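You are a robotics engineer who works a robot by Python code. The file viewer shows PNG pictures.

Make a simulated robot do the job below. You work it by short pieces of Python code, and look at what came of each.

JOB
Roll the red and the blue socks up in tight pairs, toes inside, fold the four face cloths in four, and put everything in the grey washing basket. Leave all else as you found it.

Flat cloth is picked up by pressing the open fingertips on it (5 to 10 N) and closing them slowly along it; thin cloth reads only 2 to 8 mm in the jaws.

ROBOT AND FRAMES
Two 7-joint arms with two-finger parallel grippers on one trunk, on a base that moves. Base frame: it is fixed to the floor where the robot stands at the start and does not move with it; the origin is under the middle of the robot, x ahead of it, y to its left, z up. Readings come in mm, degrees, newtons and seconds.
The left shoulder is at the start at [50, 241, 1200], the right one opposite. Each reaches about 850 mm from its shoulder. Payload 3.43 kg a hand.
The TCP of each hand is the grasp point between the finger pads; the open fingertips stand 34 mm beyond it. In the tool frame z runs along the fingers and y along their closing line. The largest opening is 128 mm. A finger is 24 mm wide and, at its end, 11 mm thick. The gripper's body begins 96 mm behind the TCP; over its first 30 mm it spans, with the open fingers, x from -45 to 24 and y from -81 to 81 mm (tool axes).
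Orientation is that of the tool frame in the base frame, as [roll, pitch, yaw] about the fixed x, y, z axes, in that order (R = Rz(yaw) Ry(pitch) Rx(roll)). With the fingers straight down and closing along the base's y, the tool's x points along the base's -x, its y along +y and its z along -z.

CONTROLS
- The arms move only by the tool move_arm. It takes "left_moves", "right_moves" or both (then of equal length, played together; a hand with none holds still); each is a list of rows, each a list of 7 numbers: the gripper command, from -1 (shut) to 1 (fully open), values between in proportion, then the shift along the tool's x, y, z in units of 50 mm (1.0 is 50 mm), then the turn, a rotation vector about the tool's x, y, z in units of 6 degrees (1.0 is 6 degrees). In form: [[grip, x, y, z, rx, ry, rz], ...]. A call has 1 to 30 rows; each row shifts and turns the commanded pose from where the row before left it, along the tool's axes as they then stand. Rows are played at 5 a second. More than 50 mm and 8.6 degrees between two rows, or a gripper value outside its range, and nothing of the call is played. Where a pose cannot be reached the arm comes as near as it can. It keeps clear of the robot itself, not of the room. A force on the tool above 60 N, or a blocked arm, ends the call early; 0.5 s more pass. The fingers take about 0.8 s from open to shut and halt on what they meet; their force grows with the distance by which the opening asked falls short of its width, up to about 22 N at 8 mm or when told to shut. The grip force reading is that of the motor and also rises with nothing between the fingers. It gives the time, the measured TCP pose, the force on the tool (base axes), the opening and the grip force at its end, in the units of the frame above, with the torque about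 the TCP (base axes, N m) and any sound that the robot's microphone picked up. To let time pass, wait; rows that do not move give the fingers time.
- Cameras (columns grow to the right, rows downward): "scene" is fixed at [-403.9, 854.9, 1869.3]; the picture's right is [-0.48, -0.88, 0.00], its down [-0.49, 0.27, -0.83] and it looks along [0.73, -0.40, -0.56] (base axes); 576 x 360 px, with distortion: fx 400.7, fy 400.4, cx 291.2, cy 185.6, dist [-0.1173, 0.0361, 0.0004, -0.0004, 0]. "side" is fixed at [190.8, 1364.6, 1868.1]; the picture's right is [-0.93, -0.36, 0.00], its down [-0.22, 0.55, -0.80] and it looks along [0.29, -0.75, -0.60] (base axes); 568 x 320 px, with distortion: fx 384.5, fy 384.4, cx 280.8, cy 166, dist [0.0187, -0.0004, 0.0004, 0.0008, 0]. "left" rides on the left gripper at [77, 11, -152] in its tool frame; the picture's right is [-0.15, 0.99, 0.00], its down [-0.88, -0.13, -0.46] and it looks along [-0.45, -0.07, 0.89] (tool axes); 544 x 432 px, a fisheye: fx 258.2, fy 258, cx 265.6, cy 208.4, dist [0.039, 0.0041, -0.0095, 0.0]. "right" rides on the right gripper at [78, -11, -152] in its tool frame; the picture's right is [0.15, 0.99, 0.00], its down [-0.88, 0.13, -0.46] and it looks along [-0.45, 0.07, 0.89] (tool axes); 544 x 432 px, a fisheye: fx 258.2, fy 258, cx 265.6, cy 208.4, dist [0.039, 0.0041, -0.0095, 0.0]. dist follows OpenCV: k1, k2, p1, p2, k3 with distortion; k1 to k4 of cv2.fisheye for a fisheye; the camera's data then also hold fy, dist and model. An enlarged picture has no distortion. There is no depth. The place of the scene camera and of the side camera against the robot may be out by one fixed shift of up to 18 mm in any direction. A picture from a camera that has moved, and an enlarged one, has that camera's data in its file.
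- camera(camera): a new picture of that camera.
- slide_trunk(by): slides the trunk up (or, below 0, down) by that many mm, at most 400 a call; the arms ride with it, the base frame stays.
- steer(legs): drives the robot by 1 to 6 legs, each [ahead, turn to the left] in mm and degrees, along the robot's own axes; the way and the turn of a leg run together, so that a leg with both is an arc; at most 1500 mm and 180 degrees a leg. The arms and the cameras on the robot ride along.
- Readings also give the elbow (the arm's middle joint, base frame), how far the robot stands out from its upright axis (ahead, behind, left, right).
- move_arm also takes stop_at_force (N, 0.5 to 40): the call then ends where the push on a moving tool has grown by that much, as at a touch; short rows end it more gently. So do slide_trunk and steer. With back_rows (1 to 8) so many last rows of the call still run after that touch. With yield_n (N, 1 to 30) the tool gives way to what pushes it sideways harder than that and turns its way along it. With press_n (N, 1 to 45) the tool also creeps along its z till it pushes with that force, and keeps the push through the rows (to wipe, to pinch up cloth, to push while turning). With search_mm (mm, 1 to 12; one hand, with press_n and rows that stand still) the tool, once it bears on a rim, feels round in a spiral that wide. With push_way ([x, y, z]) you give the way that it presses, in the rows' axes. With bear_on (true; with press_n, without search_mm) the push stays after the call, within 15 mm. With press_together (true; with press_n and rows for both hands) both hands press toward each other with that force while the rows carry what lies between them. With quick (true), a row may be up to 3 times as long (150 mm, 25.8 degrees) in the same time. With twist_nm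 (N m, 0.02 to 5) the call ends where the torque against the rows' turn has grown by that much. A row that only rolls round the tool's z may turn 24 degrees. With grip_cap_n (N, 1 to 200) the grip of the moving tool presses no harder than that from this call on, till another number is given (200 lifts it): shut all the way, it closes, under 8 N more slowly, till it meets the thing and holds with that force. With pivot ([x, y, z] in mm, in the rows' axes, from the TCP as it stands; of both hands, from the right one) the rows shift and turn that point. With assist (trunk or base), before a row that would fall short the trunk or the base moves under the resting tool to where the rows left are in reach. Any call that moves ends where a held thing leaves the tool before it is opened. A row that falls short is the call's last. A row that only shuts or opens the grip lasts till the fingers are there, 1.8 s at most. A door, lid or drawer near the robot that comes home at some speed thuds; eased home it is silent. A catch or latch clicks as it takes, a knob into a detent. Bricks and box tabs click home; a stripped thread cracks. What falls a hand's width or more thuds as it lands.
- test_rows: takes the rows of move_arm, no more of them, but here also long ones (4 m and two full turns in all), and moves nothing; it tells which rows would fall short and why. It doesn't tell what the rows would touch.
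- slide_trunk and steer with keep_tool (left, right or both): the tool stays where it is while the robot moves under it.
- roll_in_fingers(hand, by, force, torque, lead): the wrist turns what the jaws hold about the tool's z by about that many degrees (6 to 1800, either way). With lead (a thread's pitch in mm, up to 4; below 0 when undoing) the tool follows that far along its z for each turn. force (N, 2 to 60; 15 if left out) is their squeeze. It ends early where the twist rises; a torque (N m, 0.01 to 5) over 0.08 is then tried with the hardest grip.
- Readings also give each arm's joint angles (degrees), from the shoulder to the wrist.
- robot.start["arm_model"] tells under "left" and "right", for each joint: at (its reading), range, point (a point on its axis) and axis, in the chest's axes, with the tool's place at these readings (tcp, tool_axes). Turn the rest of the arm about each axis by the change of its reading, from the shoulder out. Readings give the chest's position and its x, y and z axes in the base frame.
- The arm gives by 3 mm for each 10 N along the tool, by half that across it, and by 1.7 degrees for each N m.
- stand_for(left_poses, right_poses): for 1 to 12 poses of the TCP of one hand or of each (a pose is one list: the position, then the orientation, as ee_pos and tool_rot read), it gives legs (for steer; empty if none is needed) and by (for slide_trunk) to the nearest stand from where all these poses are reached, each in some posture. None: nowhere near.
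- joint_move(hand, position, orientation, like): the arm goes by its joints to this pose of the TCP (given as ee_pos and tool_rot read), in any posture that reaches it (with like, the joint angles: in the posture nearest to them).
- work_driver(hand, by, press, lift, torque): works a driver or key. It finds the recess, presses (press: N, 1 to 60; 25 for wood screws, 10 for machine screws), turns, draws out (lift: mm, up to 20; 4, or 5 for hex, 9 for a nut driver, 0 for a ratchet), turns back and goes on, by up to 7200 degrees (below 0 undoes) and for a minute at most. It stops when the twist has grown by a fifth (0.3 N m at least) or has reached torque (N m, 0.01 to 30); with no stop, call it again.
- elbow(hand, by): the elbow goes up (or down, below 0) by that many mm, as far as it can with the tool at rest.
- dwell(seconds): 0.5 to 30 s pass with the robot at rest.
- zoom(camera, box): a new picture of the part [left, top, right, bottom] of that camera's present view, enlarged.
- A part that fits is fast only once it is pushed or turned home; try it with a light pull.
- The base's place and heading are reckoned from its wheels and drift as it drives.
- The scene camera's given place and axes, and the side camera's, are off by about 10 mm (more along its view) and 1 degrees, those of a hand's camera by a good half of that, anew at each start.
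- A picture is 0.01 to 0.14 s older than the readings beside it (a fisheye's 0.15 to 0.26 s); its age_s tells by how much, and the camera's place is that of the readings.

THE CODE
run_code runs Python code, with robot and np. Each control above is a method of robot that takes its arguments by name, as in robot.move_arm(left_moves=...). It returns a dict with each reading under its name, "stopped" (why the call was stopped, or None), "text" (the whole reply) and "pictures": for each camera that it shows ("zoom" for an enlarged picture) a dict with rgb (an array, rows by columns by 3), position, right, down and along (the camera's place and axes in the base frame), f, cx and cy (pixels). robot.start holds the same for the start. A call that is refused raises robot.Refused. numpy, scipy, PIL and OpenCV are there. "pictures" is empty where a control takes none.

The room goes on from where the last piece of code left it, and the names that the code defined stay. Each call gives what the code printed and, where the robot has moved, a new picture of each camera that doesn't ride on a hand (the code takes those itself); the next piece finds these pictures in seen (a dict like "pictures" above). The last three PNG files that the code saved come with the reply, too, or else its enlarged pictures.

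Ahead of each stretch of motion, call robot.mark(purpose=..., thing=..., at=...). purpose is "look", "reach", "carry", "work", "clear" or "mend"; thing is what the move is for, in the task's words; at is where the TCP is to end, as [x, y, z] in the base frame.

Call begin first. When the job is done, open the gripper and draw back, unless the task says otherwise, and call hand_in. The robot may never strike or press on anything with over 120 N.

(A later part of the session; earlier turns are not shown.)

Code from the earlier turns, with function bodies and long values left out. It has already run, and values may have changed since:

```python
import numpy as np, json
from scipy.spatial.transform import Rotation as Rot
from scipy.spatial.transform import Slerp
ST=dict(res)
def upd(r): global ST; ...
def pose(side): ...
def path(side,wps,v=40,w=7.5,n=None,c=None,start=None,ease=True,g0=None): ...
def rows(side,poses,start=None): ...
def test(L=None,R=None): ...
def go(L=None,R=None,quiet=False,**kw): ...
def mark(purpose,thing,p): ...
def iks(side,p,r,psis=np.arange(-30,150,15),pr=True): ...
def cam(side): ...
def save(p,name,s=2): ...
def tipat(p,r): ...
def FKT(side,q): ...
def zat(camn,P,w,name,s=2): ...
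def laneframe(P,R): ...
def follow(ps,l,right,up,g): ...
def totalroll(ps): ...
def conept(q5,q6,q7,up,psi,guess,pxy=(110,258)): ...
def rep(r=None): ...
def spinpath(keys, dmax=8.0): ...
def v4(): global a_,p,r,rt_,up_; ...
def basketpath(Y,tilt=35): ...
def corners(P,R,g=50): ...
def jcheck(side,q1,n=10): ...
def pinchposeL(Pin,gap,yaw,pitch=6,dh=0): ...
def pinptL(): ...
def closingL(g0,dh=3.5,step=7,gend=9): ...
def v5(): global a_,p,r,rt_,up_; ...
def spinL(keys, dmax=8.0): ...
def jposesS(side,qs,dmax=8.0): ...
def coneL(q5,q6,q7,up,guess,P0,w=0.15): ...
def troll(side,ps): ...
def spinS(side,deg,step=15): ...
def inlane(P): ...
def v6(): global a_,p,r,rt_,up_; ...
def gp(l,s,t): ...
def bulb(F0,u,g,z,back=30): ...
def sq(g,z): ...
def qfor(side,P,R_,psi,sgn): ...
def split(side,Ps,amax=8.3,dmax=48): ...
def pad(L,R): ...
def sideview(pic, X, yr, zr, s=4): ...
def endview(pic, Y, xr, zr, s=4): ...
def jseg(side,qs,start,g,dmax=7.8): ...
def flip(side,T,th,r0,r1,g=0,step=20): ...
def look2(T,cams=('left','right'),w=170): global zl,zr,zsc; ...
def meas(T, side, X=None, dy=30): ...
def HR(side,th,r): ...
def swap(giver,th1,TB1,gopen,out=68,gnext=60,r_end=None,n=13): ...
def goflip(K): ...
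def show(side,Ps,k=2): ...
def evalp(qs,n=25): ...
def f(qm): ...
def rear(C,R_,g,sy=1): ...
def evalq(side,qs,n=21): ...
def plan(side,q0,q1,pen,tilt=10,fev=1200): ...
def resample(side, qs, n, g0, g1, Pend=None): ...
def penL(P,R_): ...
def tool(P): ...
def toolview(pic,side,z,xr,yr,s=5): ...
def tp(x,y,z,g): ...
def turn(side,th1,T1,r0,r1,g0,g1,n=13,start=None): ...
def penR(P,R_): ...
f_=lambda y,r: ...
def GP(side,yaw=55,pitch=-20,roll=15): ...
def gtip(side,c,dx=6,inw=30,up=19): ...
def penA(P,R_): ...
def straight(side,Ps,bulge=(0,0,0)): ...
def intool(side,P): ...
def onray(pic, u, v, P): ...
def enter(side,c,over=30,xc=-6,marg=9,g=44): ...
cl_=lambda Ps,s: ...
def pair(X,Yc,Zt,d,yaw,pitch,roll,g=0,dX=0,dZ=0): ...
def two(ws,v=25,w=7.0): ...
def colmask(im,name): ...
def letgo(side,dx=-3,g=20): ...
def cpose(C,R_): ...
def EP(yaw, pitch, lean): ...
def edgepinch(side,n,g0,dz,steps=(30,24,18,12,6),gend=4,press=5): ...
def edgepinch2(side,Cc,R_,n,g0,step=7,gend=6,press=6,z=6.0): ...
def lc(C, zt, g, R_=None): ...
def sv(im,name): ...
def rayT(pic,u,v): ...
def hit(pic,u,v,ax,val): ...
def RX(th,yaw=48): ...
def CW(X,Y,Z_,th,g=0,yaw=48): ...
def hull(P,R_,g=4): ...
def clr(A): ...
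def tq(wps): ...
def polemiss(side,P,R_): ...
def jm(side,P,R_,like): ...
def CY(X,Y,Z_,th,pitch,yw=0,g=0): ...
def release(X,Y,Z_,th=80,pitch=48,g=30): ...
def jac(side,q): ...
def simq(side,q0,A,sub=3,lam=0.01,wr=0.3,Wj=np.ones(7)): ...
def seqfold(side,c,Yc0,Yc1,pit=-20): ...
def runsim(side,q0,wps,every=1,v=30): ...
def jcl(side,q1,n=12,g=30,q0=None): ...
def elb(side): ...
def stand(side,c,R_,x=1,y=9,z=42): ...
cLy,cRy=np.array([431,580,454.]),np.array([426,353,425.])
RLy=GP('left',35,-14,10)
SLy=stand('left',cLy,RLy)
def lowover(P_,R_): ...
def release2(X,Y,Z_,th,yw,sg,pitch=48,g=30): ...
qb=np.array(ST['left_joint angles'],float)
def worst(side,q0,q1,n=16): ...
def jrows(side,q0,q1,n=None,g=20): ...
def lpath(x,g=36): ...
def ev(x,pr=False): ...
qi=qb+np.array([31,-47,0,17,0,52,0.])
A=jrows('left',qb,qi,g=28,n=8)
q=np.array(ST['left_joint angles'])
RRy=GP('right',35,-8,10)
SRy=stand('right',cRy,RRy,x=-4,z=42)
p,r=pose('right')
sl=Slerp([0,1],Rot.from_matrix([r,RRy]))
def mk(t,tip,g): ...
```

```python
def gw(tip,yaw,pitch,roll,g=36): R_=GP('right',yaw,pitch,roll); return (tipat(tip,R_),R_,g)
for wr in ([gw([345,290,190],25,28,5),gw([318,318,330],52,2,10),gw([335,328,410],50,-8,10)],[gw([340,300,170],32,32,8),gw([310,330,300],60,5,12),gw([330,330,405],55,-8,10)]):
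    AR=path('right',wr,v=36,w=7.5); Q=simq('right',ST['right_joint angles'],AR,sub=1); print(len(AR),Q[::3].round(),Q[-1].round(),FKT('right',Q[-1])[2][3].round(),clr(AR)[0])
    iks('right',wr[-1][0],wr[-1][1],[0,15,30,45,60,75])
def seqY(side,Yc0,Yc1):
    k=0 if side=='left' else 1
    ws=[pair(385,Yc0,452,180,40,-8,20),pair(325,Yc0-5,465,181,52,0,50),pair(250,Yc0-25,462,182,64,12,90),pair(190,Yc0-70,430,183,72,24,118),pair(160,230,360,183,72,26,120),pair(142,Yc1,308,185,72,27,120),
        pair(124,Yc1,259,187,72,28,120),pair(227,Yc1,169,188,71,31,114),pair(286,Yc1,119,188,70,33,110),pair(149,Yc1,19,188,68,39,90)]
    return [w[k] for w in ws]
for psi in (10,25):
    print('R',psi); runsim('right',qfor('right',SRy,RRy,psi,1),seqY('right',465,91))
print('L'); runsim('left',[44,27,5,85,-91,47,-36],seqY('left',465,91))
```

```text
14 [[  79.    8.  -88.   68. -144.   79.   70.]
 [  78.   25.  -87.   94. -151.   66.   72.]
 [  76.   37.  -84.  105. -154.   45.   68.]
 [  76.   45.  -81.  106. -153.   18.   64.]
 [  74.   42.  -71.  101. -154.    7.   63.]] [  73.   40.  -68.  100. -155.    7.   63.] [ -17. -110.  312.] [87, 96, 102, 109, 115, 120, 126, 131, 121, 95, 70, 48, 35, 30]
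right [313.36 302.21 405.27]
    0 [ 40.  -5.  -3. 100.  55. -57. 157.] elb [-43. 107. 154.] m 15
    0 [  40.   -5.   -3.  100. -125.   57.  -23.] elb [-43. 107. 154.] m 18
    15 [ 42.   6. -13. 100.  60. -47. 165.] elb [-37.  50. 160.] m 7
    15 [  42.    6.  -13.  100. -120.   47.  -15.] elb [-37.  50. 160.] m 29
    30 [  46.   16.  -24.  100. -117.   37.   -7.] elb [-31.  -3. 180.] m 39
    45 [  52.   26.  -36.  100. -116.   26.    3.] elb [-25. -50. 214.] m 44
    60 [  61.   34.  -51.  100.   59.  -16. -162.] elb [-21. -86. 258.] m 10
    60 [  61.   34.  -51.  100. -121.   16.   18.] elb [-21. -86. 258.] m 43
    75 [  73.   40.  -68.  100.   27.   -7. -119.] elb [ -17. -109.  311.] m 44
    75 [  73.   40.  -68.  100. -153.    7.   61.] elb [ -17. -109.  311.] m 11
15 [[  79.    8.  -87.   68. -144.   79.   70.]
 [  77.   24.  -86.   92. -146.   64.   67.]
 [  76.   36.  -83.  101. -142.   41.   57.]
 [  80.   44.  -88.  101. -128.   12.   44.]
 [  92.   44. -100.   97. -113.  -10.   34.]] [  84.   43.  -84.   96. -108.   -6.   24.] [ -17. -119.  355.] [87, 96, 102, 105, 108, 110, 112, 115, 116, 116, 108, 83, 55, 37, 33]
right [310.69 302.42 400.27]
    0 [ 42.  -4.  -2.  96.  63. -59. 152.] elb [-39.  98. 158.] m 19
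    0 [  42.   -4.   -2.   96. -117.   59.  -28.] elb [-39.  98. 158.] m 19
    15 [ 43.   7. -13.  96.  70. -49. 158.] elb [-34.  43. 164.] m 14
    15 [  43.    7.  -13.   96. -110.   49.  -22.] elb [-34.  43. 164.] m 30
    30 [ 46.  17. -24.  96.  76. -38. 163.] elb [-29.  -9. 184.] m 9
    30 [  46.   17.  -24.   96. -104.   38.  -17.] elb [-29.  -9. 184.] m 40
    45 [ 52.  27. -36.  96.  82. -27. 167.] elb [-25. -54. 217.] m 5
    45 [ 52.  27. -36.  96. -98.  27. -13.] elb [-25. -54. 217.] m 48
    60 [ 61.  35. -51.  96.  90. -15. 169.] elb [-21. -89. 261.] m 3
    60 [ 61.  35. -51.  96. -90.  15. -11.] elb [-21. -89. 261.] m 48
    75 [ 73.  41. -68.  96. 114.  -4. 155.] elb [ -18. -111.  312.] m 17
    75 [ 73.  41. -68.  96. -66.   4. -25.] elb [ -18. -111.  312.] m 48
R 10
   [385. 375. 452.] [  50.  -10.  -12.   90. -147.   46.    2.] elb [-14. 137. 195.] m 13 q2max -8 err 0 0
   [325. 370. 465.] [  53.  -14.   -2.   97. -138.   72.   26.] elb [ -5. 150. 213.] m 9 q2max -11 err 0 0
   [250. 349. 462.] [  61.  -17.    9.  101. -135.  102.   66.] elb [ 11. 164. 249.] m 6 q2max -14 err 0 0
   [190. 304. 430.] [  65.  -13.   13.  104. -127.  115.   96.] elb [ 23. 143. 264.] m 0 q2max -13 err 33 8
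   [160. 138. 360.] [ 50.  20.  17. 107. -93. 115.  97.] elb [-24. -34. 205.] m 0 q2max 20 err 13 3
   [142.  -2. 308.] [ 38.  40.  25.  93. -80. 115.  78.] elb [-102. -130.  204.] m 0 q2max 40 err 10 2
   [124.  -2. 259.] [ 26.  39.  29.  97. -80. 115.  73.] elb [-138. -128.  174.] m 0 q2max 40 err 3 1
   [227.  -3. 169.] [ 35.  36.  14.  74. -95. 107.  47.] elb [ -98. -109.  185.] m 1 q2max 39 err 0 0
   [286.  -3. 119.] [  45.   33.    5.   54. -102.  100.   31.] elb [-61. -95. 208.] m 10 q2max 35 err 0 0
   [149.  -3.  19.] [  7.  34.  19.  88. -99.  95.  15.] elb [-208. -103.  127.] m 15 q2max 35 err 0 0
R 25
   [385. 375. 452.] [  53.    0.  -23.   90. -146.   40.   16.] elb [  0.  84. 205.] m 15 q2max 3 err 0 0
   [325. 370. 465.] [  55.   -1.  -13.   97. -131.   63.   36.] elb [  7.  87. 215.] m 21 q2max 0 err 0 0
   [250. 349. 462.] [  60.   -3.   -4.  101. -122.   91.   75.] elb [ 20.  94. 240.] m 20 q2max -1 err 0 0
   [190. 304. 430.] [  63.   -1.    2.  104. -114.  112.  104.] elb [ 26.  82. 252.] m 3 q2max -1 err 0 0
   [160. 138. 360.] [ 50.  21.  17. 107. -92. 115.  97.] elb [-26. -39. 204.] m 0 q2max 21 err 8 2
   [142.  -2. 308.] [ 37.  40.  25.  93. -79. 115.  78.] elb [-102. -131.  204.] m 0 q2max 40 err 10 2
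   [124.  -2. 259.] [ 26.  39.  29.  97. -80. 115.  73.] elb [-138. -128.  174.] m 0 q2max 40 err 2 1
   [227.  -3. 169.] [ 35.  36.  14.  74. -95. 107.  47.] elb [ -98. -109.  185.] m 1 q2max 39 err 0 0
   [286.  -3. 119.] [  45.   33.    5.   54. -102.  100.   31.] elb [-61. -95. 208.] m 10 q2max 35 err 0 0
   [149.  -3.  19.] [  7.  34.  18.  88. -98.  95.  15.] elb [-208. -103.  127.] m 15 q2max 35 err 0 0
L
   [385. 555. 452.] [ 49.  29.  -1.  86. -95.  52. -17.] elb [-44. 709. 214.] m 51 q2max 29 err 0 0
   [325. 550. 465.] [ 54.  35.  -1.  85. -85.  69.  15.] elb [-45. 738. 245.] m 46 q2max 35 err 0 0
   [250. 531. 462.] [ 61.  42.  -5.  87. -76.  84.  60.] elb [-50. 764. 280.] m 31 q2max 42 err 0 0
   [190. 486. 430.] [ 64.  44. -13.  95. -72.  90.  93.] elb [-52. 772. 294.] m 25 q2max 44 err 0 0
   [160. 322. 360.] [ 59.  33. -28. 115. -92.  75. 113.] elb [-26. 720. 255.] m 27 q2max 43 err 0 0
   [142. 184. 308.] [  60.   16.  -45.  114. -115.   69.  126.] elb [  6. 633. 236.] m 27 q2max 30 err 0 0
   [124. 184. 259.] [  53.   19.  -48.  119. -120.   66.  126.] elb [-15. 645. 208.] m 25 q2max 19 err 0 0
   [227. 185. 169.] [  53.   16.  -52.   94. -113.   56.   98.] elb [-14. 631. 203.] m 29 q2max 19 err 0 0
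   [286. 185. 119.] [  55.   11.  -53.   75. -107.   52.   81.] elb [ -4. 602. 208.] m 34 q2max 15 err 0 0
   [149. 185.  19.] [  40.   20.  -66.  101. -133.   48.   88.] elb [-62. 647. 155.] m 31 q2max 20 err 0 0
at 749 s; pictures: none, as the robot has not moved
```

```python
for yw in (35,38,40):
    R_=GP('right',yw,-8,6); P_=stand('right',cRy,R_,x=-4,y=9,z=-21); print(yw,clr([(P_,R_,36)])[0],clr([(stand('right',cRy,R_,x=-4),R_,36)])[0])
P_=stand('left',cLy,RLy,x=1,z=-21); c=hull(P_,RLy,36); print('L',clr([(P_,RLy,36)])[0],c[c[:,1]>655][:,0].max())
RRy=GP('right',38,-8,6); SRy=stand('right',cRy,RRy,x=-4,z=42)
wr=[gw([345,290,185],24,26,4),gw([322,312,320],44,0,6),gw([340,318,405],40,-8,6),gw([364,320,420],38,-8,6),(SRy,RRy,36)]
AR=path('right',wr,v=34,w=7.5); Q=simq('right',ST['right_joint angles'],AR,sub=1); print(len(AR),Q[::3].round(),Q[-1].round(),clr(AR)[0])
runsim('right',Q[-1],[(stand('right',cRy,RRy,x=-4,z=-21),RRy,0)]+seqY('right',465,91))
```

```text
35 [6] [16]
38 [0] [15]
40 [-4] [15]
L [2] 389.2065724259022
16 [[  79.    8.  -88.   68. -145.   79.   70.]
 [  77.   24.  -88.   94. -153.   67.   74.]
 [  75.   36.  -86.  106. -161.   48.   73.]
 [  69.   43.  -76.  109. -164.   27.   73.]
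 [  64.   39.  -60.  107. -164.   23.   63.]
 [  68.   28.  -58.   94. -164.   23.   57.]] [  68.   28.  -58.   94. -164.   23.   57.] [89, 100, 107, 114, 121, 128, 134, 143, 127, 99, 73, 49, 36, 24, 16, 15]
   [437. 372. 433.] [  74.   18.  -61.   77. -163.   17.   55.] elb [ 33.  -5. 305.] m 0 q2max 25 err 0 0
   [385. 375. 452.] [  70.   21.  -55.   90. -158.   26.   62.] elb [ 24. -20. 288.] m 4 q2max 21 err 0 0
   [325. 370. 465.] [  78.   31.  -58.   97. -118.   28.   68.] elb [ 13. -70. 331.] m 14 q2max 31 err 0 0
   [250. 349. 462.] [ 81.  37. -51. 101. -88.  47.  87.] elb [ -1. -96. 348.] m 43 q2max 37 err 0 0
   [190. 304. 430.] [ 83.  44. -49. 104. -73.  61. 107.] elb [ -25. -129.  361.] m 40 q2max 44 err 0 0
   [160. 138. 360.] [ 62.  71. -37. 107. -51.  66.  81.] elb [-152. -214.  339.] m 36 q2max 71 err 0 0
   [142.  -2. 308.] [ 47.  87. -36.  93. -33.  76.  51.] elb [-227. -234.  371.] m 39 q2max 87 err 0 0
   [124.  -2. 259.] [ 40.  94. -41.  97. -27.  69.  40.] elb [-250. -235.  392.] m 43 q2max 94 err 0 0
   [227.  -3. 169.] [ 48.  67. -42.  74. -50.  75.  37.] elb [-148. -204.  297.] m 40 q2max 88 err 0 0
   [286.  -3. 119.] [ 55.  53. -45.  54. -59.  79.  27.] elb [ -87. -163.  275.] m 36 q2max 62 err 0 0
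   [149.  -3.  19.] [ 20.  75. -40.  88. -49.  54.   3.] elb [-210. -220.  294.] m 40 q2max 75 err 0 0
at 749 s; pictures: none, as the robot has not moved
```

```python
for yw in (28,30,32):
    R_=GP('right',yw,-10,6); P_=stand('right',cRy,R_,x=-4,y=9,z=-20); print('R',yw,clr([(P_,R_,36)])[0],clr([(stand('right',cRy,R_,x=-4)+[0,0,5],R_,36)])[0],[ (s[0],s[1].round().tolist()) for s in iks('right',P_,R_,[45,60,75],pr=False)])
for yw in (30,32,35):
    R_=GP('left',yw,-14,10); P_=stand('left',cLy,R_,x=1,z=-20); c=hull(P_,R_,36); m=c[:,1]<630
    d=np.hypot(np.clip(383-c[:,0],0,None),np.clip(700-c[:,1],0,None)); print('L',yw,'rail',(np.hypot(c[m,0]-392,c[m,2]-385).min()-6).round(),'cream',d.min().round(),c[d.argmin()].round(),'nb rail end',np.linalg.norm(c-[391,664,524],axis=1).min().round())
```

```text
R 28 [13] [20] [(45, [61.0, 6.0, -42.0, 80.0, 1.0, -29.0, -135.0]), (60, [69.0, 13.0, -55.0, 80.0, -5.0, -29.0, -115.0]), (75, [77.0, 17.0, -69.0, 80.0, -11.0, -31.0, -95.0])]
R 30 [13] [20] [(45, [62.0, 7.0, -42.0, 80.0, 6.0, -27.0, -138.0]), (60, [69.0, 14.0, -55.0, 80.0, -2.0, -27.0, -117.0]), (75, [78.0, 18.0, -69.0, 80.0, -10.0, -28.0, -95.0])]
R 32 [12] [19] [(45, [62.0, 8.0, -42.0, 79.0, 11.0, -25.0, -142.0]), (60, [69.0, 14.0, -55.0, 79.0, 2.0, -24.0, -119.0]), (75, [78.0, 19.0, -69.0, 79.0, -9.0, -25.0, -96.0])]
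L 30 rail 32.0 cream 10.0 [373. 699. 437.] nb rail end 84.0
L 32 rail 32.0 cream 5.0 [378. 701. 437.] nb rail end 84.0
L 35 rail 37.0 cream 0.0 [384. 703. 437.] nb rail end 83.0
at 749 s; pictures: none, as the robot has not moved
```

```python
RRy=GP('right',31,-10,6); SRy=stand('right',cRy,RRy,x=-4,z=42)+[0,0,3]
RLy=GP('left',29,-14,10); SLy=stand('left',cLy,RLy)
qR0=np.array(ST['right_joint angles'],float)
def tryR(wr,pr=True):
    AR=path('right',wr,v=34,w=7.5); Q=simq('right',qR0,AR,sub=1); print(len(AR),Q[::3].round(),Q[-1].round(),min(clr(AR)[0])); return AR,Q
for wr in ([gw([345,320,160],35,30,-5),gw([320,345,240],60,0,5),gw([322,335,330],52,-16,6),gw([335,318,402],36,-12,6),gw([362,318,421],31,-10,6),(SRy,RRy,36)],
           [gw([345,320,160],35,30,0),gw([320,345,240],62,-5,10),gw([322,335,330],50,-22,8),gw([335,318,402],34,-16,6),gw([362,318,421],31,-10,6),(SRy,RRy,36)]):
    AR,Q=tryR(wr)
for psi in (50,60,70):
    q0=qfor('right',SRy,RRy,psi,-1); print(psi,q0.round()); runsim('right',q0,[(stand('right',cRy,RRy,x=-4,z=-20),RRy,0)]+seqY('right',465,91)[:7],v=20)
```

```text
20 [[  79.    7.  -88.   67. -144.   79.   69.]
 [  78.   20.  -89.   88. -148.   65.   65.]
 [  78.   31.  -89.   97. -147.   44.   53.]
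 [  73.   38.  -87.   97. -148.   16.   48.]
 [  71.   39.  -87.   89. -148.  -14.   47.]
 [  45.   30.  -47.  100. -146.    5.   25.]
 [  47.    9.  -29.  101. -164.   37.   23.]] [  49.    7.  -30.   97. -164.   35.   23.] 17
21 [[  79.    7.  -88.   67. -144.   79.   69.]
 [  78.   21.  -88.   89. -148.   65.   66.]
 [  77.   32.  -87.   97. -146.   42.   54.]
 [  71.   39.  -85.   96. -148.   13.   51.]
 [  68.   38.  -86.   85. -148.  -19.   51.]
 [  45.   30.  -54.   93. -144.  -12.   25.]
 [  37.    6.  -23.  107. -160.   34.   11.]] [  46.    1.  -24.   97. -163.   37.   12.] 17
50 [  57.   18.  -45.   97.    5.  -33. -132.]
   [438. 370. 433.] [  64.   10.  -46.   80.    6.  -26. -133.] elb [ 24.  37. 254.] m 33 q2max 16 err 0 0
   [385. 375. 452.] [  66.   18.  -48.   90.   26.  -28. -129.] elb [ 21.  -5. 267.] m 36 q2max 18 err 0 0
   [325. 370. 465.] [  70.   26.  -46.   97.   61.  -37. -120.] elb [ 16. -44. 293.] m 43 q2max 26 err 0 0
   [250. 349. 462.] [ 73.  29. -37. 101.  84. -57. -93.] elb [ 10. -65. 309.] m 43 q2max 29 err 0 0
   [190. 304. 430.] [ 74.  37. -35. 104.  98. -72. -71.] elb [ -7. -99. 322.] m 40 q2max 37 err 0 0
   [160. 138. 360.] [ 49.  61. -16. 107. 118. -76. -92.] elb [-126. -192.  289.] m 36 q2max 61 err 0 0
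   [142.  -2. 308.] [  23.   73.    3.   93.  131.  -86. -117.] elb [-203. -221.  300.] m 29 q2max 73 err 0 0
   [124.  -2. 259.] [   4.   70.   16.   97.  128.  -84. -121.] elb [-230. -218.  279.] m 30 q2max 73 err 0 0
60 [  63.   23.  -53.   97.   -0.  -32. -118.]
   [438. 370. 433.] [  69.   14.  -55.   80.   -0.  -25. -118.] elb [ 30.  19. 277.] m 37 q2max 21 err 0 0
   [385. 375. 452.] [  72.   22.  -57.   90.   20.  -25. -114.] elb [ 24. -24. 295.] m 40 q2max 22 err 0 0
   [325. 370. 465.] [  81.   33.  -61.   97.   62.  -26. -110.] elb [ 11. -75. 343.] m 47 q2max 33 err 0 0
   [250. 349. 462.] [ 84.  38. -55. 101.  95. -44. -93.] elb [  -5. -103.  361.] m 43 q2max 38 err 0 0
   [190. 304. 430.] [ 86.  46. -54. 104. 110. -59. -74.] elb [ -31. -136.  373.] m 40 q2max 46 err 0 0
   [160. 138. 360.] [  67.   73.  -44.  107.  131.  -64. -101.] elb [-157. -217.  350.] m 33 q2max 73 err 0 0
   [142.  -2. 308.] [  55.   88.  -44.   93.  147.  -76. -129.] elb [-227. -234.  373.] m 17 q2max 88 err 0 0
   [124.  -2. 259.] [  50.   93.  -50.   97.  152.  -70. -139.] elb [-250. -235.  388.] m 12 q2max 93 err 0 0
70 [  70.   27.  -63.   97.   -5.  -33. -103.]
   [438. 370. 433.] [  74.   17.  -64.   80.   -6.  -26. -104.] elb [ 35.   4. 303.] m 40 q2max 24 err 0 0
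   [385. 375. 452.] [  78.   25.  -66.   90.   13.  -23. -100.] elb [ 26. -38. 322.] m 43 q2max 25 err 0 0
   [325. 370. 465.] [ 93.  36. -78.  97.  58. -17. -95.] elb [  4. -91. 393.] m 47 q2max 36 err 0 0
   [250. 349. 462.] [100.  44. -76. 101. 109. -31. -97.] elb [ -25. -124.  420.] m 43 q2max 44 err 0 0
   [190. 304. 430.] [103.  51. -76. 104. 124. -47. -82.] elb [ -55. -154.  428.] m 40 q2max 51 err 0 0
   [160. 138. 360.] [  91.   77.  -72.  107.  139.  -59. -107.] elb [-169. -222.  384.] m 25 q2max 77 err 0 0
   [142.  -2. 308.] [  85.   88.  -75.   93.  149.  -75. -130.] elb [-229. -234.  379.] m 15 q2max 88 err 0 0
   [124.  -2. 259.] [  80.   93.  -79.   97.  150.  -70. -138.] elb [-250. -235.  379.] m 14 q2max 93 err 0 0
at 749 s; pictures: none, as the robot has not moved
```

```python
def pairA(X,Yc,Zt,d,l,r,g=0,dX=0,dZ=0):
    RL_,RR_=GP('left',*l),GP('right',*r)
    return (tipat([X+dX/2,Yc+d/2,Zt+dZ/2],RL_),RL_,g),(tipat([X-dX/2,Yc-d/2,Zt-dZ/2],RR_),RR_,g)
def seqU(Yc0,Yc1,dZ=30):
    return [pairA(392,Yc0,455,178,(36,-10,16),(37,-8,14),dZ=dZ*.8),pairA(330,Yc0-4,470,180,(50,0,45),(48,-3,45),dZ=dZ*.4),pairA(255,Yc0-22,468,181,(63,13,88),(58,5,86)),pairA(192,Yc0-70,432,182,(72,24,118),(64,12,114)),
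            pairA(162,230,360,183,(72,26,120),(67,15,120)),pairA(142,Yc1,308,185,(72,27,120),(68,17,120))]
wr=[gw([345,290,185],22,24,4),gw([322,312,320],40,-6,6),gw([338,316,402],34,-11,6),gw([362,318,421],31,-10,6),(SRy,RRy,36)]
AR,Q=tryR(wr); print(test(R=AR))
ER=(stand('right',cRy,RRy,x=-4,z=-20),RRy,0); EL=(stand('left',cLy,RLy,x=1,z=-20),RLy,0); SU=seqU(465,91)
runsim('right',Q[-1],[ER]+[w[1] for w in SU],v=20)
Lr=[(SLy,RLy,36)]*len(wr)+[EL]+[w[0] for w in SU]; Rr=wr+[ER]+[w[1] for w in SU]
print(robot.test_rows(left_moves=rows('left',Lr),right_moves=rows('right',Rr))['text'])
```

```text
16 [[  79.    8.  -88.   68. -145.   79.   71.]
 [  77.   24.  -88.   95. -155.   68.   76.]
 [  74.   36.  -86.  107. -164.   49.   79.]
 [  58.   40.  -67.  112. -164.   32.   75.]
 [  48.   28.  -44.  110. -164.   30.   50.]
 [  53.   14.  -39.   97. -164.   34.   38.]] [  53.   14.  -39.   97. -164.   34.   38.] 17
test 16 rows: right hand would fall short: row 7, 8, 9, 10, 11, 12 (row 7: joint 5 at its end (1 is at the shoulder); short by 12.0 mm and 5.0 degrees; another posture of the arm reaches the last pose; with assist the robot looks for a place from which the rows are in reach)
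right hand would fall short: row 7, 8, 9, 10, 11, 12 (row 7: joint 5 at its end (1 is at the shoulder); short by 12.0 mm and 5.0 degrees; another posture of the arm reaches the last pose; with assist the robot looks for a place from which the rows are in reach)
   [438. 370. 433.] [  59.    5.  -37.   80. -164.   27.   31.] elb [ 16.  62. 232.] m 0 q2max 12 err 8 4
   [392. 376. 443.] [  58.    9.  -37.   90. -156.   33.   33.] elb [ 12.  38. 228.] m 3 q2max 9 err 0 0
   [330. 371. 464.] [  58.   12.  -29.   99. -133.   47.   48.] elb [ 10.  23. 229.] m 13 q2max 12 err 0 0
   [255. 352. 468.] [  57.   10.  -17.  108. -120.   70.   82.] elb [  9.  28. 226.] m 33 q2max 12 err 0 0
   [192. 304. 432.] [  52.   14.   -7.  117. -109.   85.  108.] elb [ -8.   4. 207.] m 27 q2max 14 err 0 0
   [162. 138. 360.] [ 36.  28.  18. 113. -85.  97.  95.] elb [-84. -74. 167.] m 18 q2max 28 err 0 0
   [142.  -2. 308.] [ 29.  37.  32.  96. -76. 110.  77.] elb [-128. -120.  173.] m 5 q2max 37 err 0 0
right hand would fall short: row 2 (row 2: joint 5 at its end (1 is at the shoulder); short by 107.0 mm and 32.0 degrees; another posture of the arm reaches the last pose; with assist the robot looks for a place from which the rows are in reach)
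at 749 s; pictures: scene, side
```

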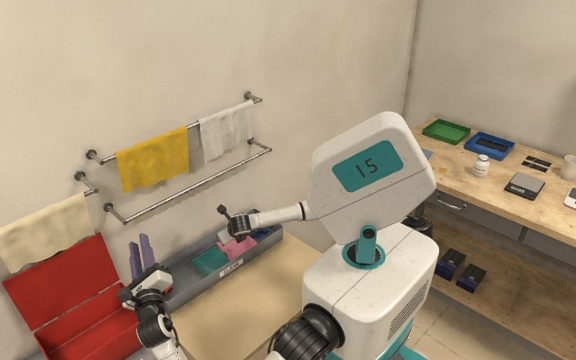

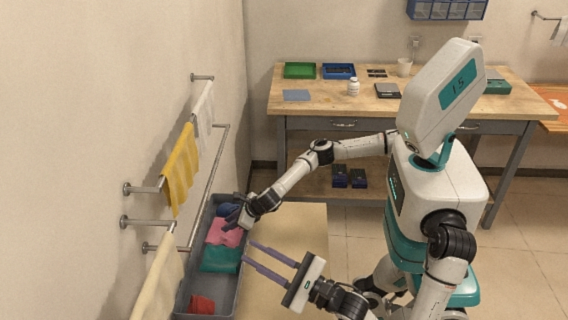

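```python
for o in ((42,-5,-8),(45,-4,-6),(48,-4,-8),(46,-8,-14)):
    R_=GP('right',*o); P_=stand('right',cRy,R_,x=-5,y=9,z=-23); S_=stand('right',cRy,R_,x=-5,z=40); c=hull(P_,R_,36)
    print(o,clr([(P_,R_,36)])[0],clr([(S_,R_,36)])[0],'maxX by white',c[c[:,1]<300][:,0].max().round(),[(s[0],s[1].round().astype(int).tolist()) for s in iks('right',P_,R_,[30,45,60],pr=False) if s[1][5]>0])
RRy=GP('right',46,-4,-7); SRy=stand('right',cRy,RRy,x=-5,z=40); print((SRy+34*RRy[:,2]).round())
for wr in ([gw([345,300,180],28,30,0),gw([318,325,315],52,8,-4),gw([335,318,408],48,-2,-7),gw([368,312,428],46,-4,-7),(SRy,RRy,36)],[gw([345,300,170],32,34,0),gw([315,330,300],56,14,-4),gw([332,322,408],52,2,-7),gw([368,312,428],47,-3,-7),(SRy,RRy,36)]):
    AR,Q=tryR(wr); t=test(R=AR)
```

```text
(42, -5, -8) [17] [24] maxX by white 403.0 [(30, [61, 4, -28, 74, -131, 33, -21]), (45, [66, 11, -41, 74, -129, 26, -9]), (60, [73, 17, -54, 74, -132, 19, 7])]
(45, -4, -6) [15] [24] maxX by white 406.0 [(30, [62, 4, -28, 72, -122, 34, -25]), (45, [67, 12, -41, 72, -118, 27, -17]), (60, [74, 17, -55, 72, -116, 19, -6])]
(48, -4, -8) [17] [25] maxX by white 415.0 [(30, [63, 5, -28, 70, -114, 35, -35]), (45, [68, 12, -41, 70, -107, 27, -29]), (60, [75, 18, -55, 70, -99, 19, -24])]
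(46, -8, -14) [15] [19] maxX by white 407.0 [(30, [61, 5, -28, 71, -115, 29, -41]), (45, [66, 12, -41, 71, -110, 21, -33]), (60, [72, 17, -55, 71, -108, 13, -23])]
[391. 331. 426.]
17 [[  79.    7.  -88.   67. -144.   79.   69.]
 [  78.   22.  -88.   91. -149.   66.   68.]
 [  78.   34.  -86.  102. -149.   46.   59.]
 [  81.   43.  -86.  105. -147.   24.   51.]
 [  85.   45.  -84.  103. -144.   11.   46.]
 [  86.   38.  -79.   92. -146.    8.   46.]] [  86.   35.  -79.   88. -147.    8.   46.] 25
test 17 rows: every row is in reach
17 [[  79.    7.  -88.   67. -144.   79.   69.]
 [  78.   23.  -87.   89. -145.   65.   63.]
 [  79.   34.  -86.   98. -138.   44.   48.]
 [  85.   42.  -89.  101. -123.   21.   29.]
 [  98.   44.  -97.  100. -101.    6.   11.]
 [  82.   38.  -73.   91. -127.   11.   24.]] [  81.   34.  -71.   88. -130.   11.   24.] 25
test 17 rows: every row is in reach
at 749 s; pictures: scene, side
```

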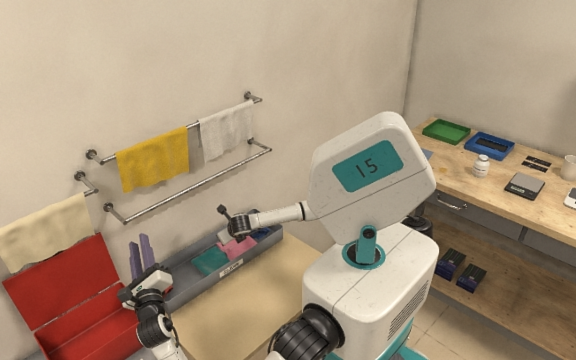

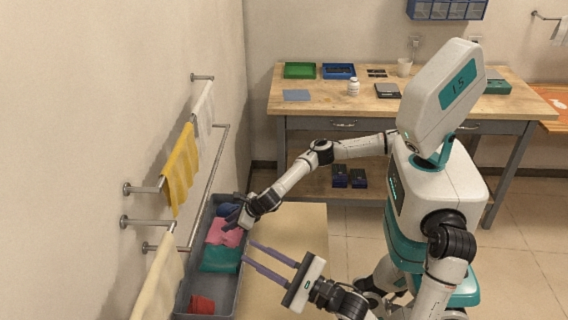

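```python
RRy=GP('right',44,-4,-7); SRy=stand('right',cRy,RRy,x=-5,z=40)
wr=[gw([345,300,170],32,34,0),gw([315,330,300],55,14,-4),gw([332,322,408],50,2,-7),gw([368,314,428],45,-3,-7),(SRy,RRy,36)]
AR,Q=tryR(wr)
ER=(stand('right',cRy,RRy,x=-5,z=-23),RRy,0)
def seqU(Yc0,Yc1,dZ=30):
    return [pairA(392,Yc0,455,178,(36,-10,16),(46,-3,2),dZ=dZ*.8),pairA(330,Yc0-4,470,180,(50,0,45),(54,0,38),dZ=dZ*.4),pairA(255,Yc0-22,468,181,(63,13,88),(63,5,84)),pairA(192,Yc0-70,432,182,(72,24,118),(69,9,114)),
            pairA(162,230,360,183,(72,26,120),(72,11,120)),pairA(142,Yc1,308,185,(72,27,120),(73,13,120))]
def layU(Yc,dz=0):
    return [pairA(130,Yc,285+dz,186,(72,27,120),(73,14,120)),pairA(124,Yc,259+dz,187,(72,28,120),(74,15,120)),pairA(165,Yc,221+dz,188,(72,29,118),(74,19,118)),pairA(227,Yc,169+dz,188,(71,31,114),(74,26,114)),pairA(284,Yc,119+dz,188,(70,33,110),(73,32,110))]
def retU(Yc,Xe,dX=0):
    return [pairA(255,Yc+3,105,188,(70,34,105),(75,34,105)),pairA(208,Yc+1,80,188,(69,36,98),(78,36,98)),pairA(Xe+23,Yc,49,188,(68,38,92),(80,38,92)),pairA(Xe,Yc,19,188,(68,39,90),(80,39,90),dX=dX)]
full=[w[1] for w in seqU(465,91)+layU(91)+retU(87,149)]+[lc((172,-36),-30,52)]
print('natural'); runsim('right',Q[-1],[ER]+full,v=25)
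print('psi 50'); runsim('right',qfor('right',SRy,RRy,50,1),[ER]+full,v=25)
```

```text
17 [[  79.    7.  -88.   67. -144.   79.   69.]
 [  78.   23.  -87.   89. -145.   65.   63.]
 [  79.   34.  -86.   98. -138.   45.   49.]
 [  84.   42.  -88.  102. -125.   23.   31.]
 [  92.   44.  -89.  101. -115.   11.   21.]
 [  80.   37.  -69.   93. -137.   15.   31.]] [  78.   33.  -68.   89. -140.   15.   31.] 25
natural
   [436. 376. 430.] [  85.   22.  -74.   73. -135.    9.   29.] elb [ 35. -23. 355.] m 25 q2max 29 err 0 0
   [392. 376. 443.] [  82.   26.  -68.   85. -134.   17.   35.] elb [ 26. -44. 342.] m 30 q2max 26 err 0 0
   [330. 371. 464.] [  82.   33.  -63.   94. -108.   24.   50.] elb [ 12. -75. 348.] m 36 q2max 33 err 0 0
   [255. 352. 468.] [ 80.  39. -55. 103. -89.  35.  82.] elb [  -9. -107.  343.] m 41 q2max 39 err 0 0
   [192. 304. 432.] [ 73.  52. -50. 113. -72.  39.  99.] elb [ -59. -158.  330.] m 31 q2max 52 err 0 0
   [162. 138. 360.] [ 43.  76. -29. 108. -34.  53.  61.] elb [-187. -223.  327.] m 30 q2max 76 err 0 0
   [142.  -2. 308.] [ 27.  89. -28.  90. -14.  73.  33.] elb [-235. -234.  372.] m 38 q2max 89 err 0 0
   [130.  -2. 285.] [ 23.  93. -31.  92.  -9.  71.  26.] elb [-244. -235.  390.] m 43 q2max 93 err 0 0
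   [124.  -3. 259.] [ 22.  93. -33.  91. -10.  72.  23.] elb [-243. -235.  386.] m 43 q2max 93 err 0 0
   [165.  -3. 221.] [ 29.  78. -30.  83. -30.  75.  32.] elb [-205. -225.  319.] m 40 q2max 87 err 0 0
   [227.  -3. 169.] [ 45.  62. -36.  68. -49.  81.  32.] elb [-137. -193.  278.] m 34 q2max 73 err 0 0
   [284.  -3. 119.] [ 56.  50. -42.  49. -62.  84.  24.] elb [ -75. -152.  270.] m 31 q2max 58 err 0 0
   [255.  -4. 105.] [ 50.  54. -41.  57. -61.  83.  20.] elb [ -99. -167.  265.] m 31 q2max 54 err 0 0
   [208.  -6.  80.] [ 42.  60. -39.  66. -59.  81.  11.] elb [-135. -186.  262.] m 32 q2max 60 err 0 0
   [172.  -7.  49.] [ 34.  64. -38.  72. -58.  78.   2.] elb [-161. -197.  262.] m 36 q2max 64 err 0 0
   [149.  -7.  19.] [ 27.  66. -38.  76. -56.  73.  -3.] elb [-179. -202.  261.] m 40 q2max 66 err 0 0
   [181. -44.  -4.] [  2.  48. -17.  55. -18.  70. -35.] elb [-230. -151.  165.] m 45 q2max 66 err 0 0
psi 50
   [436. 376. 430.] [  70.   14.  -47.   73. -121.   23.   -9.] elb [ 32.  14. 285.] m 37 q2max 20 err 0 0
   [392. 376. 443.] [  66.   16.  -42.   85. -127.   32.    5.] elb [ 24.   5. 267.] m 37 q2max 16 err 0 0
   [330. 371. 464.] [  63.   16.  -31.   94. -117.   47.   33.] elb [ 17.   3. 254.] m 39 q2max 16 err 0 0
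   [255. 352. 468.] [  60.   16.  -21.  103. -108.   64.   76.] elb [ 11.  -3. 242.] m 39 q2max 16 err 0 0
   [192. 304. 432.] [ 52.  22. -12. 113. -97.  74. 103.] elb [-20. -37. 213.] m 31 q2max 22 err 0 0
   [162. 138. 360.] [ 32.  36.  12. 108. -73.  87.  87.] elb [-108. -110.  177.] m 28 q2max 36 err 0 0
   [142.  -2. 308.] [ 25.  44.  25.  90. -65. 104.  69.] elb [-150. -146.  188.] m 11 q2max 44 err 0 0
   [130.  -2. 285.] [ 20.  43.  28.  92. -65. 104.  67.] elb [-165. -143.  176.] m 11 q2max 44 err 0 0
   [124.  -3. 259.] [ 17.  42.  29.  91. -67. 106.  64.] elb [-174. -139.  167.] m 9 q2max 42 err 0 0
   [165.  -3. 221.] [ 23.  42.  20.  83. -73. 105.  55.] elb [-151. -136.  176.] m 10 q2max 42 err 0 0
   [227.  -3. 169.] [ 36.  40.   7.  68. -84. 103.  41.] elb [-105. -126.  197.] m 11 q2max 42 err 0 0
   [284.  -3. 119.] [ 48.  36.  -3.  49. -94.  99.  27.] elb [ -58. -107.  224.] m 13 q2max 39 err 0 0
   [255.  -4. 105.] [ 42.  38.  -2.  57. -93. 100.  23.] elb [ -81. -115.  208.] m 15 q2max 38 err 0 0
   [208.  -6.  80.] [ 31.  41.   1.  66. -90. 101.  16.] elb [-119. -127.  186.] m 14 q2max 41 err 0 0
   [172.  -7.  49.] [ 23.  42.   3.  72. -90. 100.   8.] elb [-150. -132.  172.] m 14 q2max 42 err 0 0
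   [149.  -7.  19.] [ 16.  42.   5.  76. -90.  98.   4.] elb [-176. -133.  161.] m 16 q2max 42 err 0 0
   [181. -44.  -4.] [  5.  25.  29.  55. -70.  87. -17.] elb [-215.  -63.  101.] m 20 q2max 40 err 0 0
at 749 s; pictures: none, as the robot has not moved
```

```python
save(cam('scene'),'a.png',2); zat('side',[400,330,250],300,'b.png',2); save(cam('left'),'c.png',2)
```

```text
at 749 s; pictures: a.png, b.png, c.png
```

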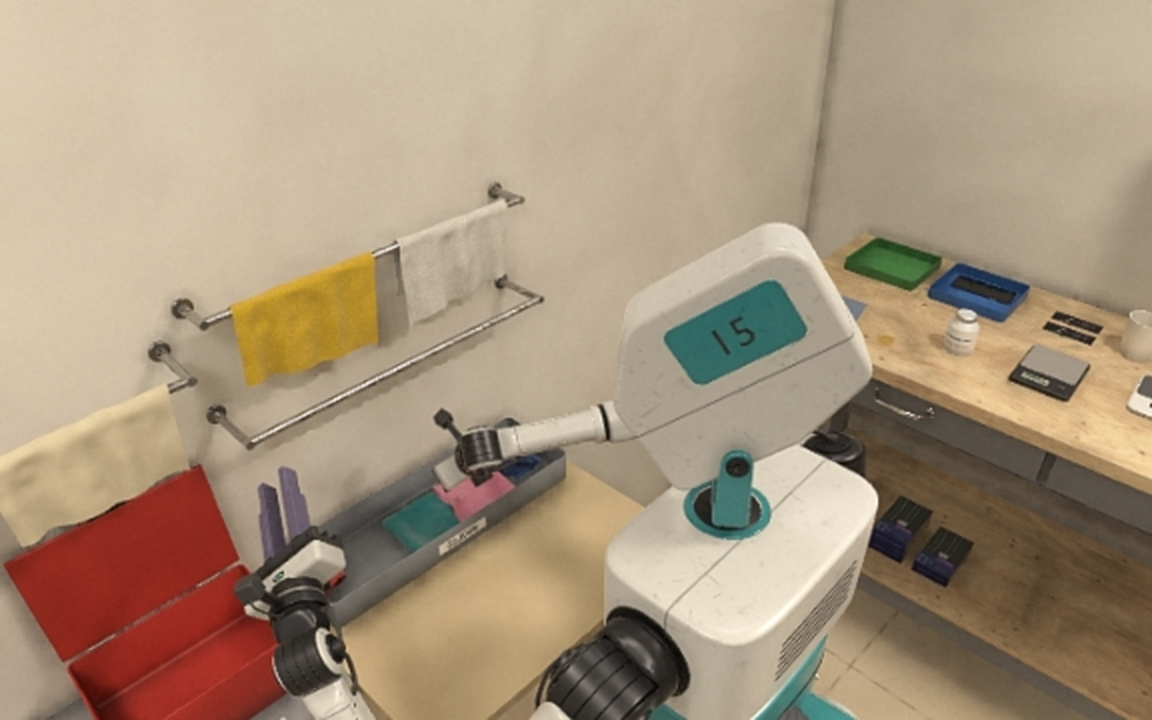

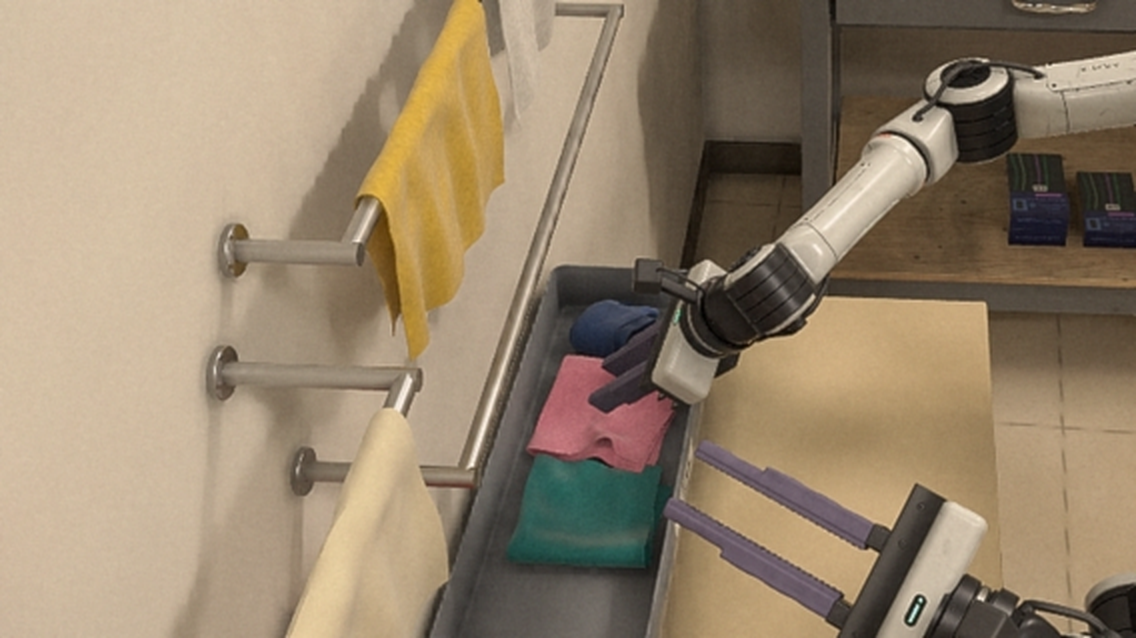

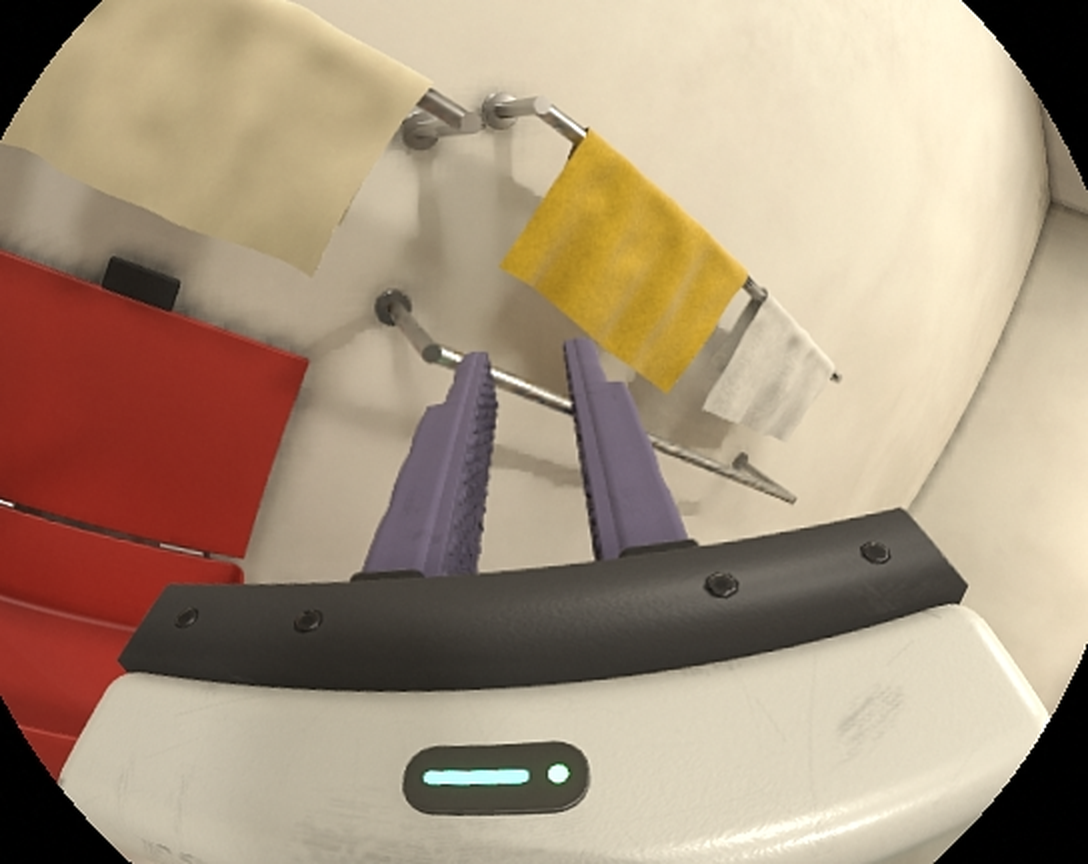

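```python
rep()
AR=path('right',wr,v=30,w=7.3)
AL=path('left',[(SLy,RLy,36)],n=len(AR))
print(len(AR),clr(AR)); print(clr(AL)[0])
test(L=AL,R=AR)
print(simq('right',ST['right_joint angles'],AR)[::3].round()); print(simq('left',ST['left_joint angles'],AL)[::4].round())
show('left',AL[::-1],4); show('right',AR[::-1],4)
def mind(A,B):
    from scipy.spatial.distance import cdist
    return [int(cdist(hull(a[0],a[1],max(a[2],4)),hull(b[0],b[1],max(b[2],4))).min()) for a,b in zip(A,B)]
print(mind(AL,AR))
```

```text
L p [213.7 654.  417.1] z [ 0.89 -0.4   0.2 ] x [0.11 0.62 0.78] F [-5.9  2.3  1.4] gap 27.9 gf 0.0 q [  16.   30.   26.  123. -107.   52.   17.]
R p [372.8 256.3 123.2] z [ 0.63 -0.26 -0.73] x [ 0.75 -0.    0.66] F [0.7 0.4 0.2] gap 29.6 gf 0.1 q [  79.    4.  -88.   62. -143.   80.   69.]
18 ([87, 95, 100, 101, 101, 102, 102, 108, 116, 104, 88, 74, 50, 41, 34, 29, 28, 25], [62, 57, 56, 58, 65, 77, 91, 111, 138, 170, 202, 232, 264, 288, 306, 314, 309, 304])
[129, 120, 111, 102, 94, 85, 77, 69, 61, 54, 47, 42, 37, 34, 33, 32, 31, 30]
test 18 rows: every row is in reach
[[  79.    7.  -88.   67. -144.   79.   69.]
 [  78.   22.  -87.   88. -145.   65.   64.]
 [  79.   34.  -86.   98. -138.   46.   50.]
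 [  83.   41.  -87.  102. -128.   25.   33.]
 [  93.   44.  -92.  101. -111.   10.   18.]
 [  83.   41.  -73.   98. -131.   15.   29.]]
[[  17.   30.   26.  122. -107.   51.   16.]
 [  23.   30.   19.  116. -108.   48.    8.]
 [  28.   30.   13.  109. -108.   45.   -1.]
 [  34.   29.    8.  102. -106.   42.  -12.]
 [  41.   27.    3.   93. -104.   41.  -24.]]
[391. 592. 444.] z [ 0.85 -0.47  0.24] x [-0.12  0.27  0.96] minZ 357.0 maxX 411.0 maxY 753.0
[361. 602. 440.] z [ 0.86 -0.45  0.24] x [-0.07  0.35  0.94] minZ 353.0 maxX 380.0 maxY 760.0
[326. 613. 435.] z [ 0.87 -0.44  0.23] x [-0.02  0.43  0.9 ] minZ 343.0 maxX 344.0 maxY 773.0
[292. 625. 431.] z [ 0.88 -0.42  0.22] x [0.04 0.52 0.86] minZ 334.0 maxX 309.0 maxY 788.0
[257. 636. 426.] z [ 0.89 -0.41  0.2 ] x [0.09 0.59 0.8 ] minZ 326.0 maxX 274.0 maxY 802.0
[390. 332. 426.] z [0.72 0.69 0.07] x [-0.13  0.04  0.99] minZ 367.0 maxX 417.0 maxY 358.0
[323. 326. 378.] z [ 0.62  0.78 -0.11] x [-0.02  0.15  0.99] minZ 345.0 maxX 352.0 maxY 350.0
[323. 322. 247.] z [ 0.64  0.68 -0.36] x [0.23 0.28 0.93] minZ 235.0 maxX 352.0 maxY 350.0
[353. 291. 152.] z [ 0.73  0.32 -0.6 ] x [0.54 0.26 0.8 ] minZ 142.0 maxX 375.0 maxY 327.0
[383. 260. 104.] z [ 0.7  -0.1  -0.71] x [0.71 0.09 0.69] minZ 91.0 maxX 392.0 maxY 356.0
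[285, 291, 300, 314, 322, 322, 325, 329, 322, 299, 277, 261, 248, 239, 235, 234, 225, 211]
at 749 s; pictures: scene, side
```

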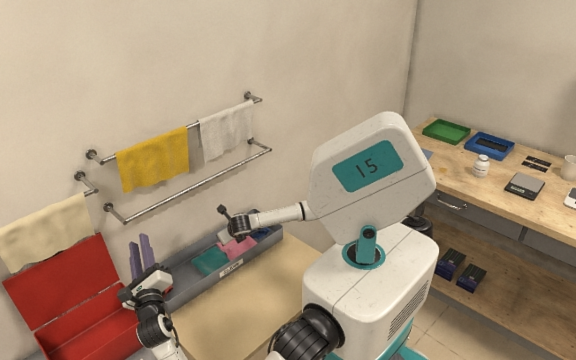

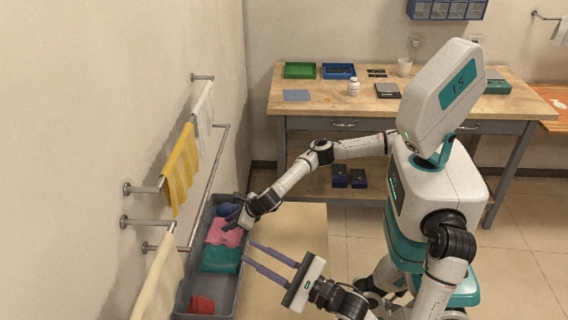

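```python
mark('reach','yellow face cloth',SRy)
r=go(L=AL,R=AR)
zl=zat('left',cLy,150,'a.png',2); zr=zat('right',cRy,150,'b.png',2); zs=zat('side',[400,250,20],120,'c.png',2)
print(intool('left',cLy),intool('right',cRy),elb('right'))
```

```text
L p [362.6 607.5 435.8] z [ 0.85 -0.47  0.24] x [-0.12  0.26  0.96] F [-5.3  2.9  1.2] gap 37.1 gf 0.1 q [  41.   27.    3.   92. -103.   40.  -25.]
R p [367.3 308.6 423.6] z [0.72 0.69 0.06] x [-0.13  0.04  0.99] F [ 4.1 -2.4 -3.2] gap 35.4 gf 0.0 q [  78.   32.  -66.   89. -138.   16.   29.]
t 754.0 stopped None chestz 1131.3 {}
[ 1.7 -8.8 41.4] [-4.4  8.1 39. ] [ 10. -75. 327.]
at 754 s; pictures: scene, side, a.png, b.png, c.png
```

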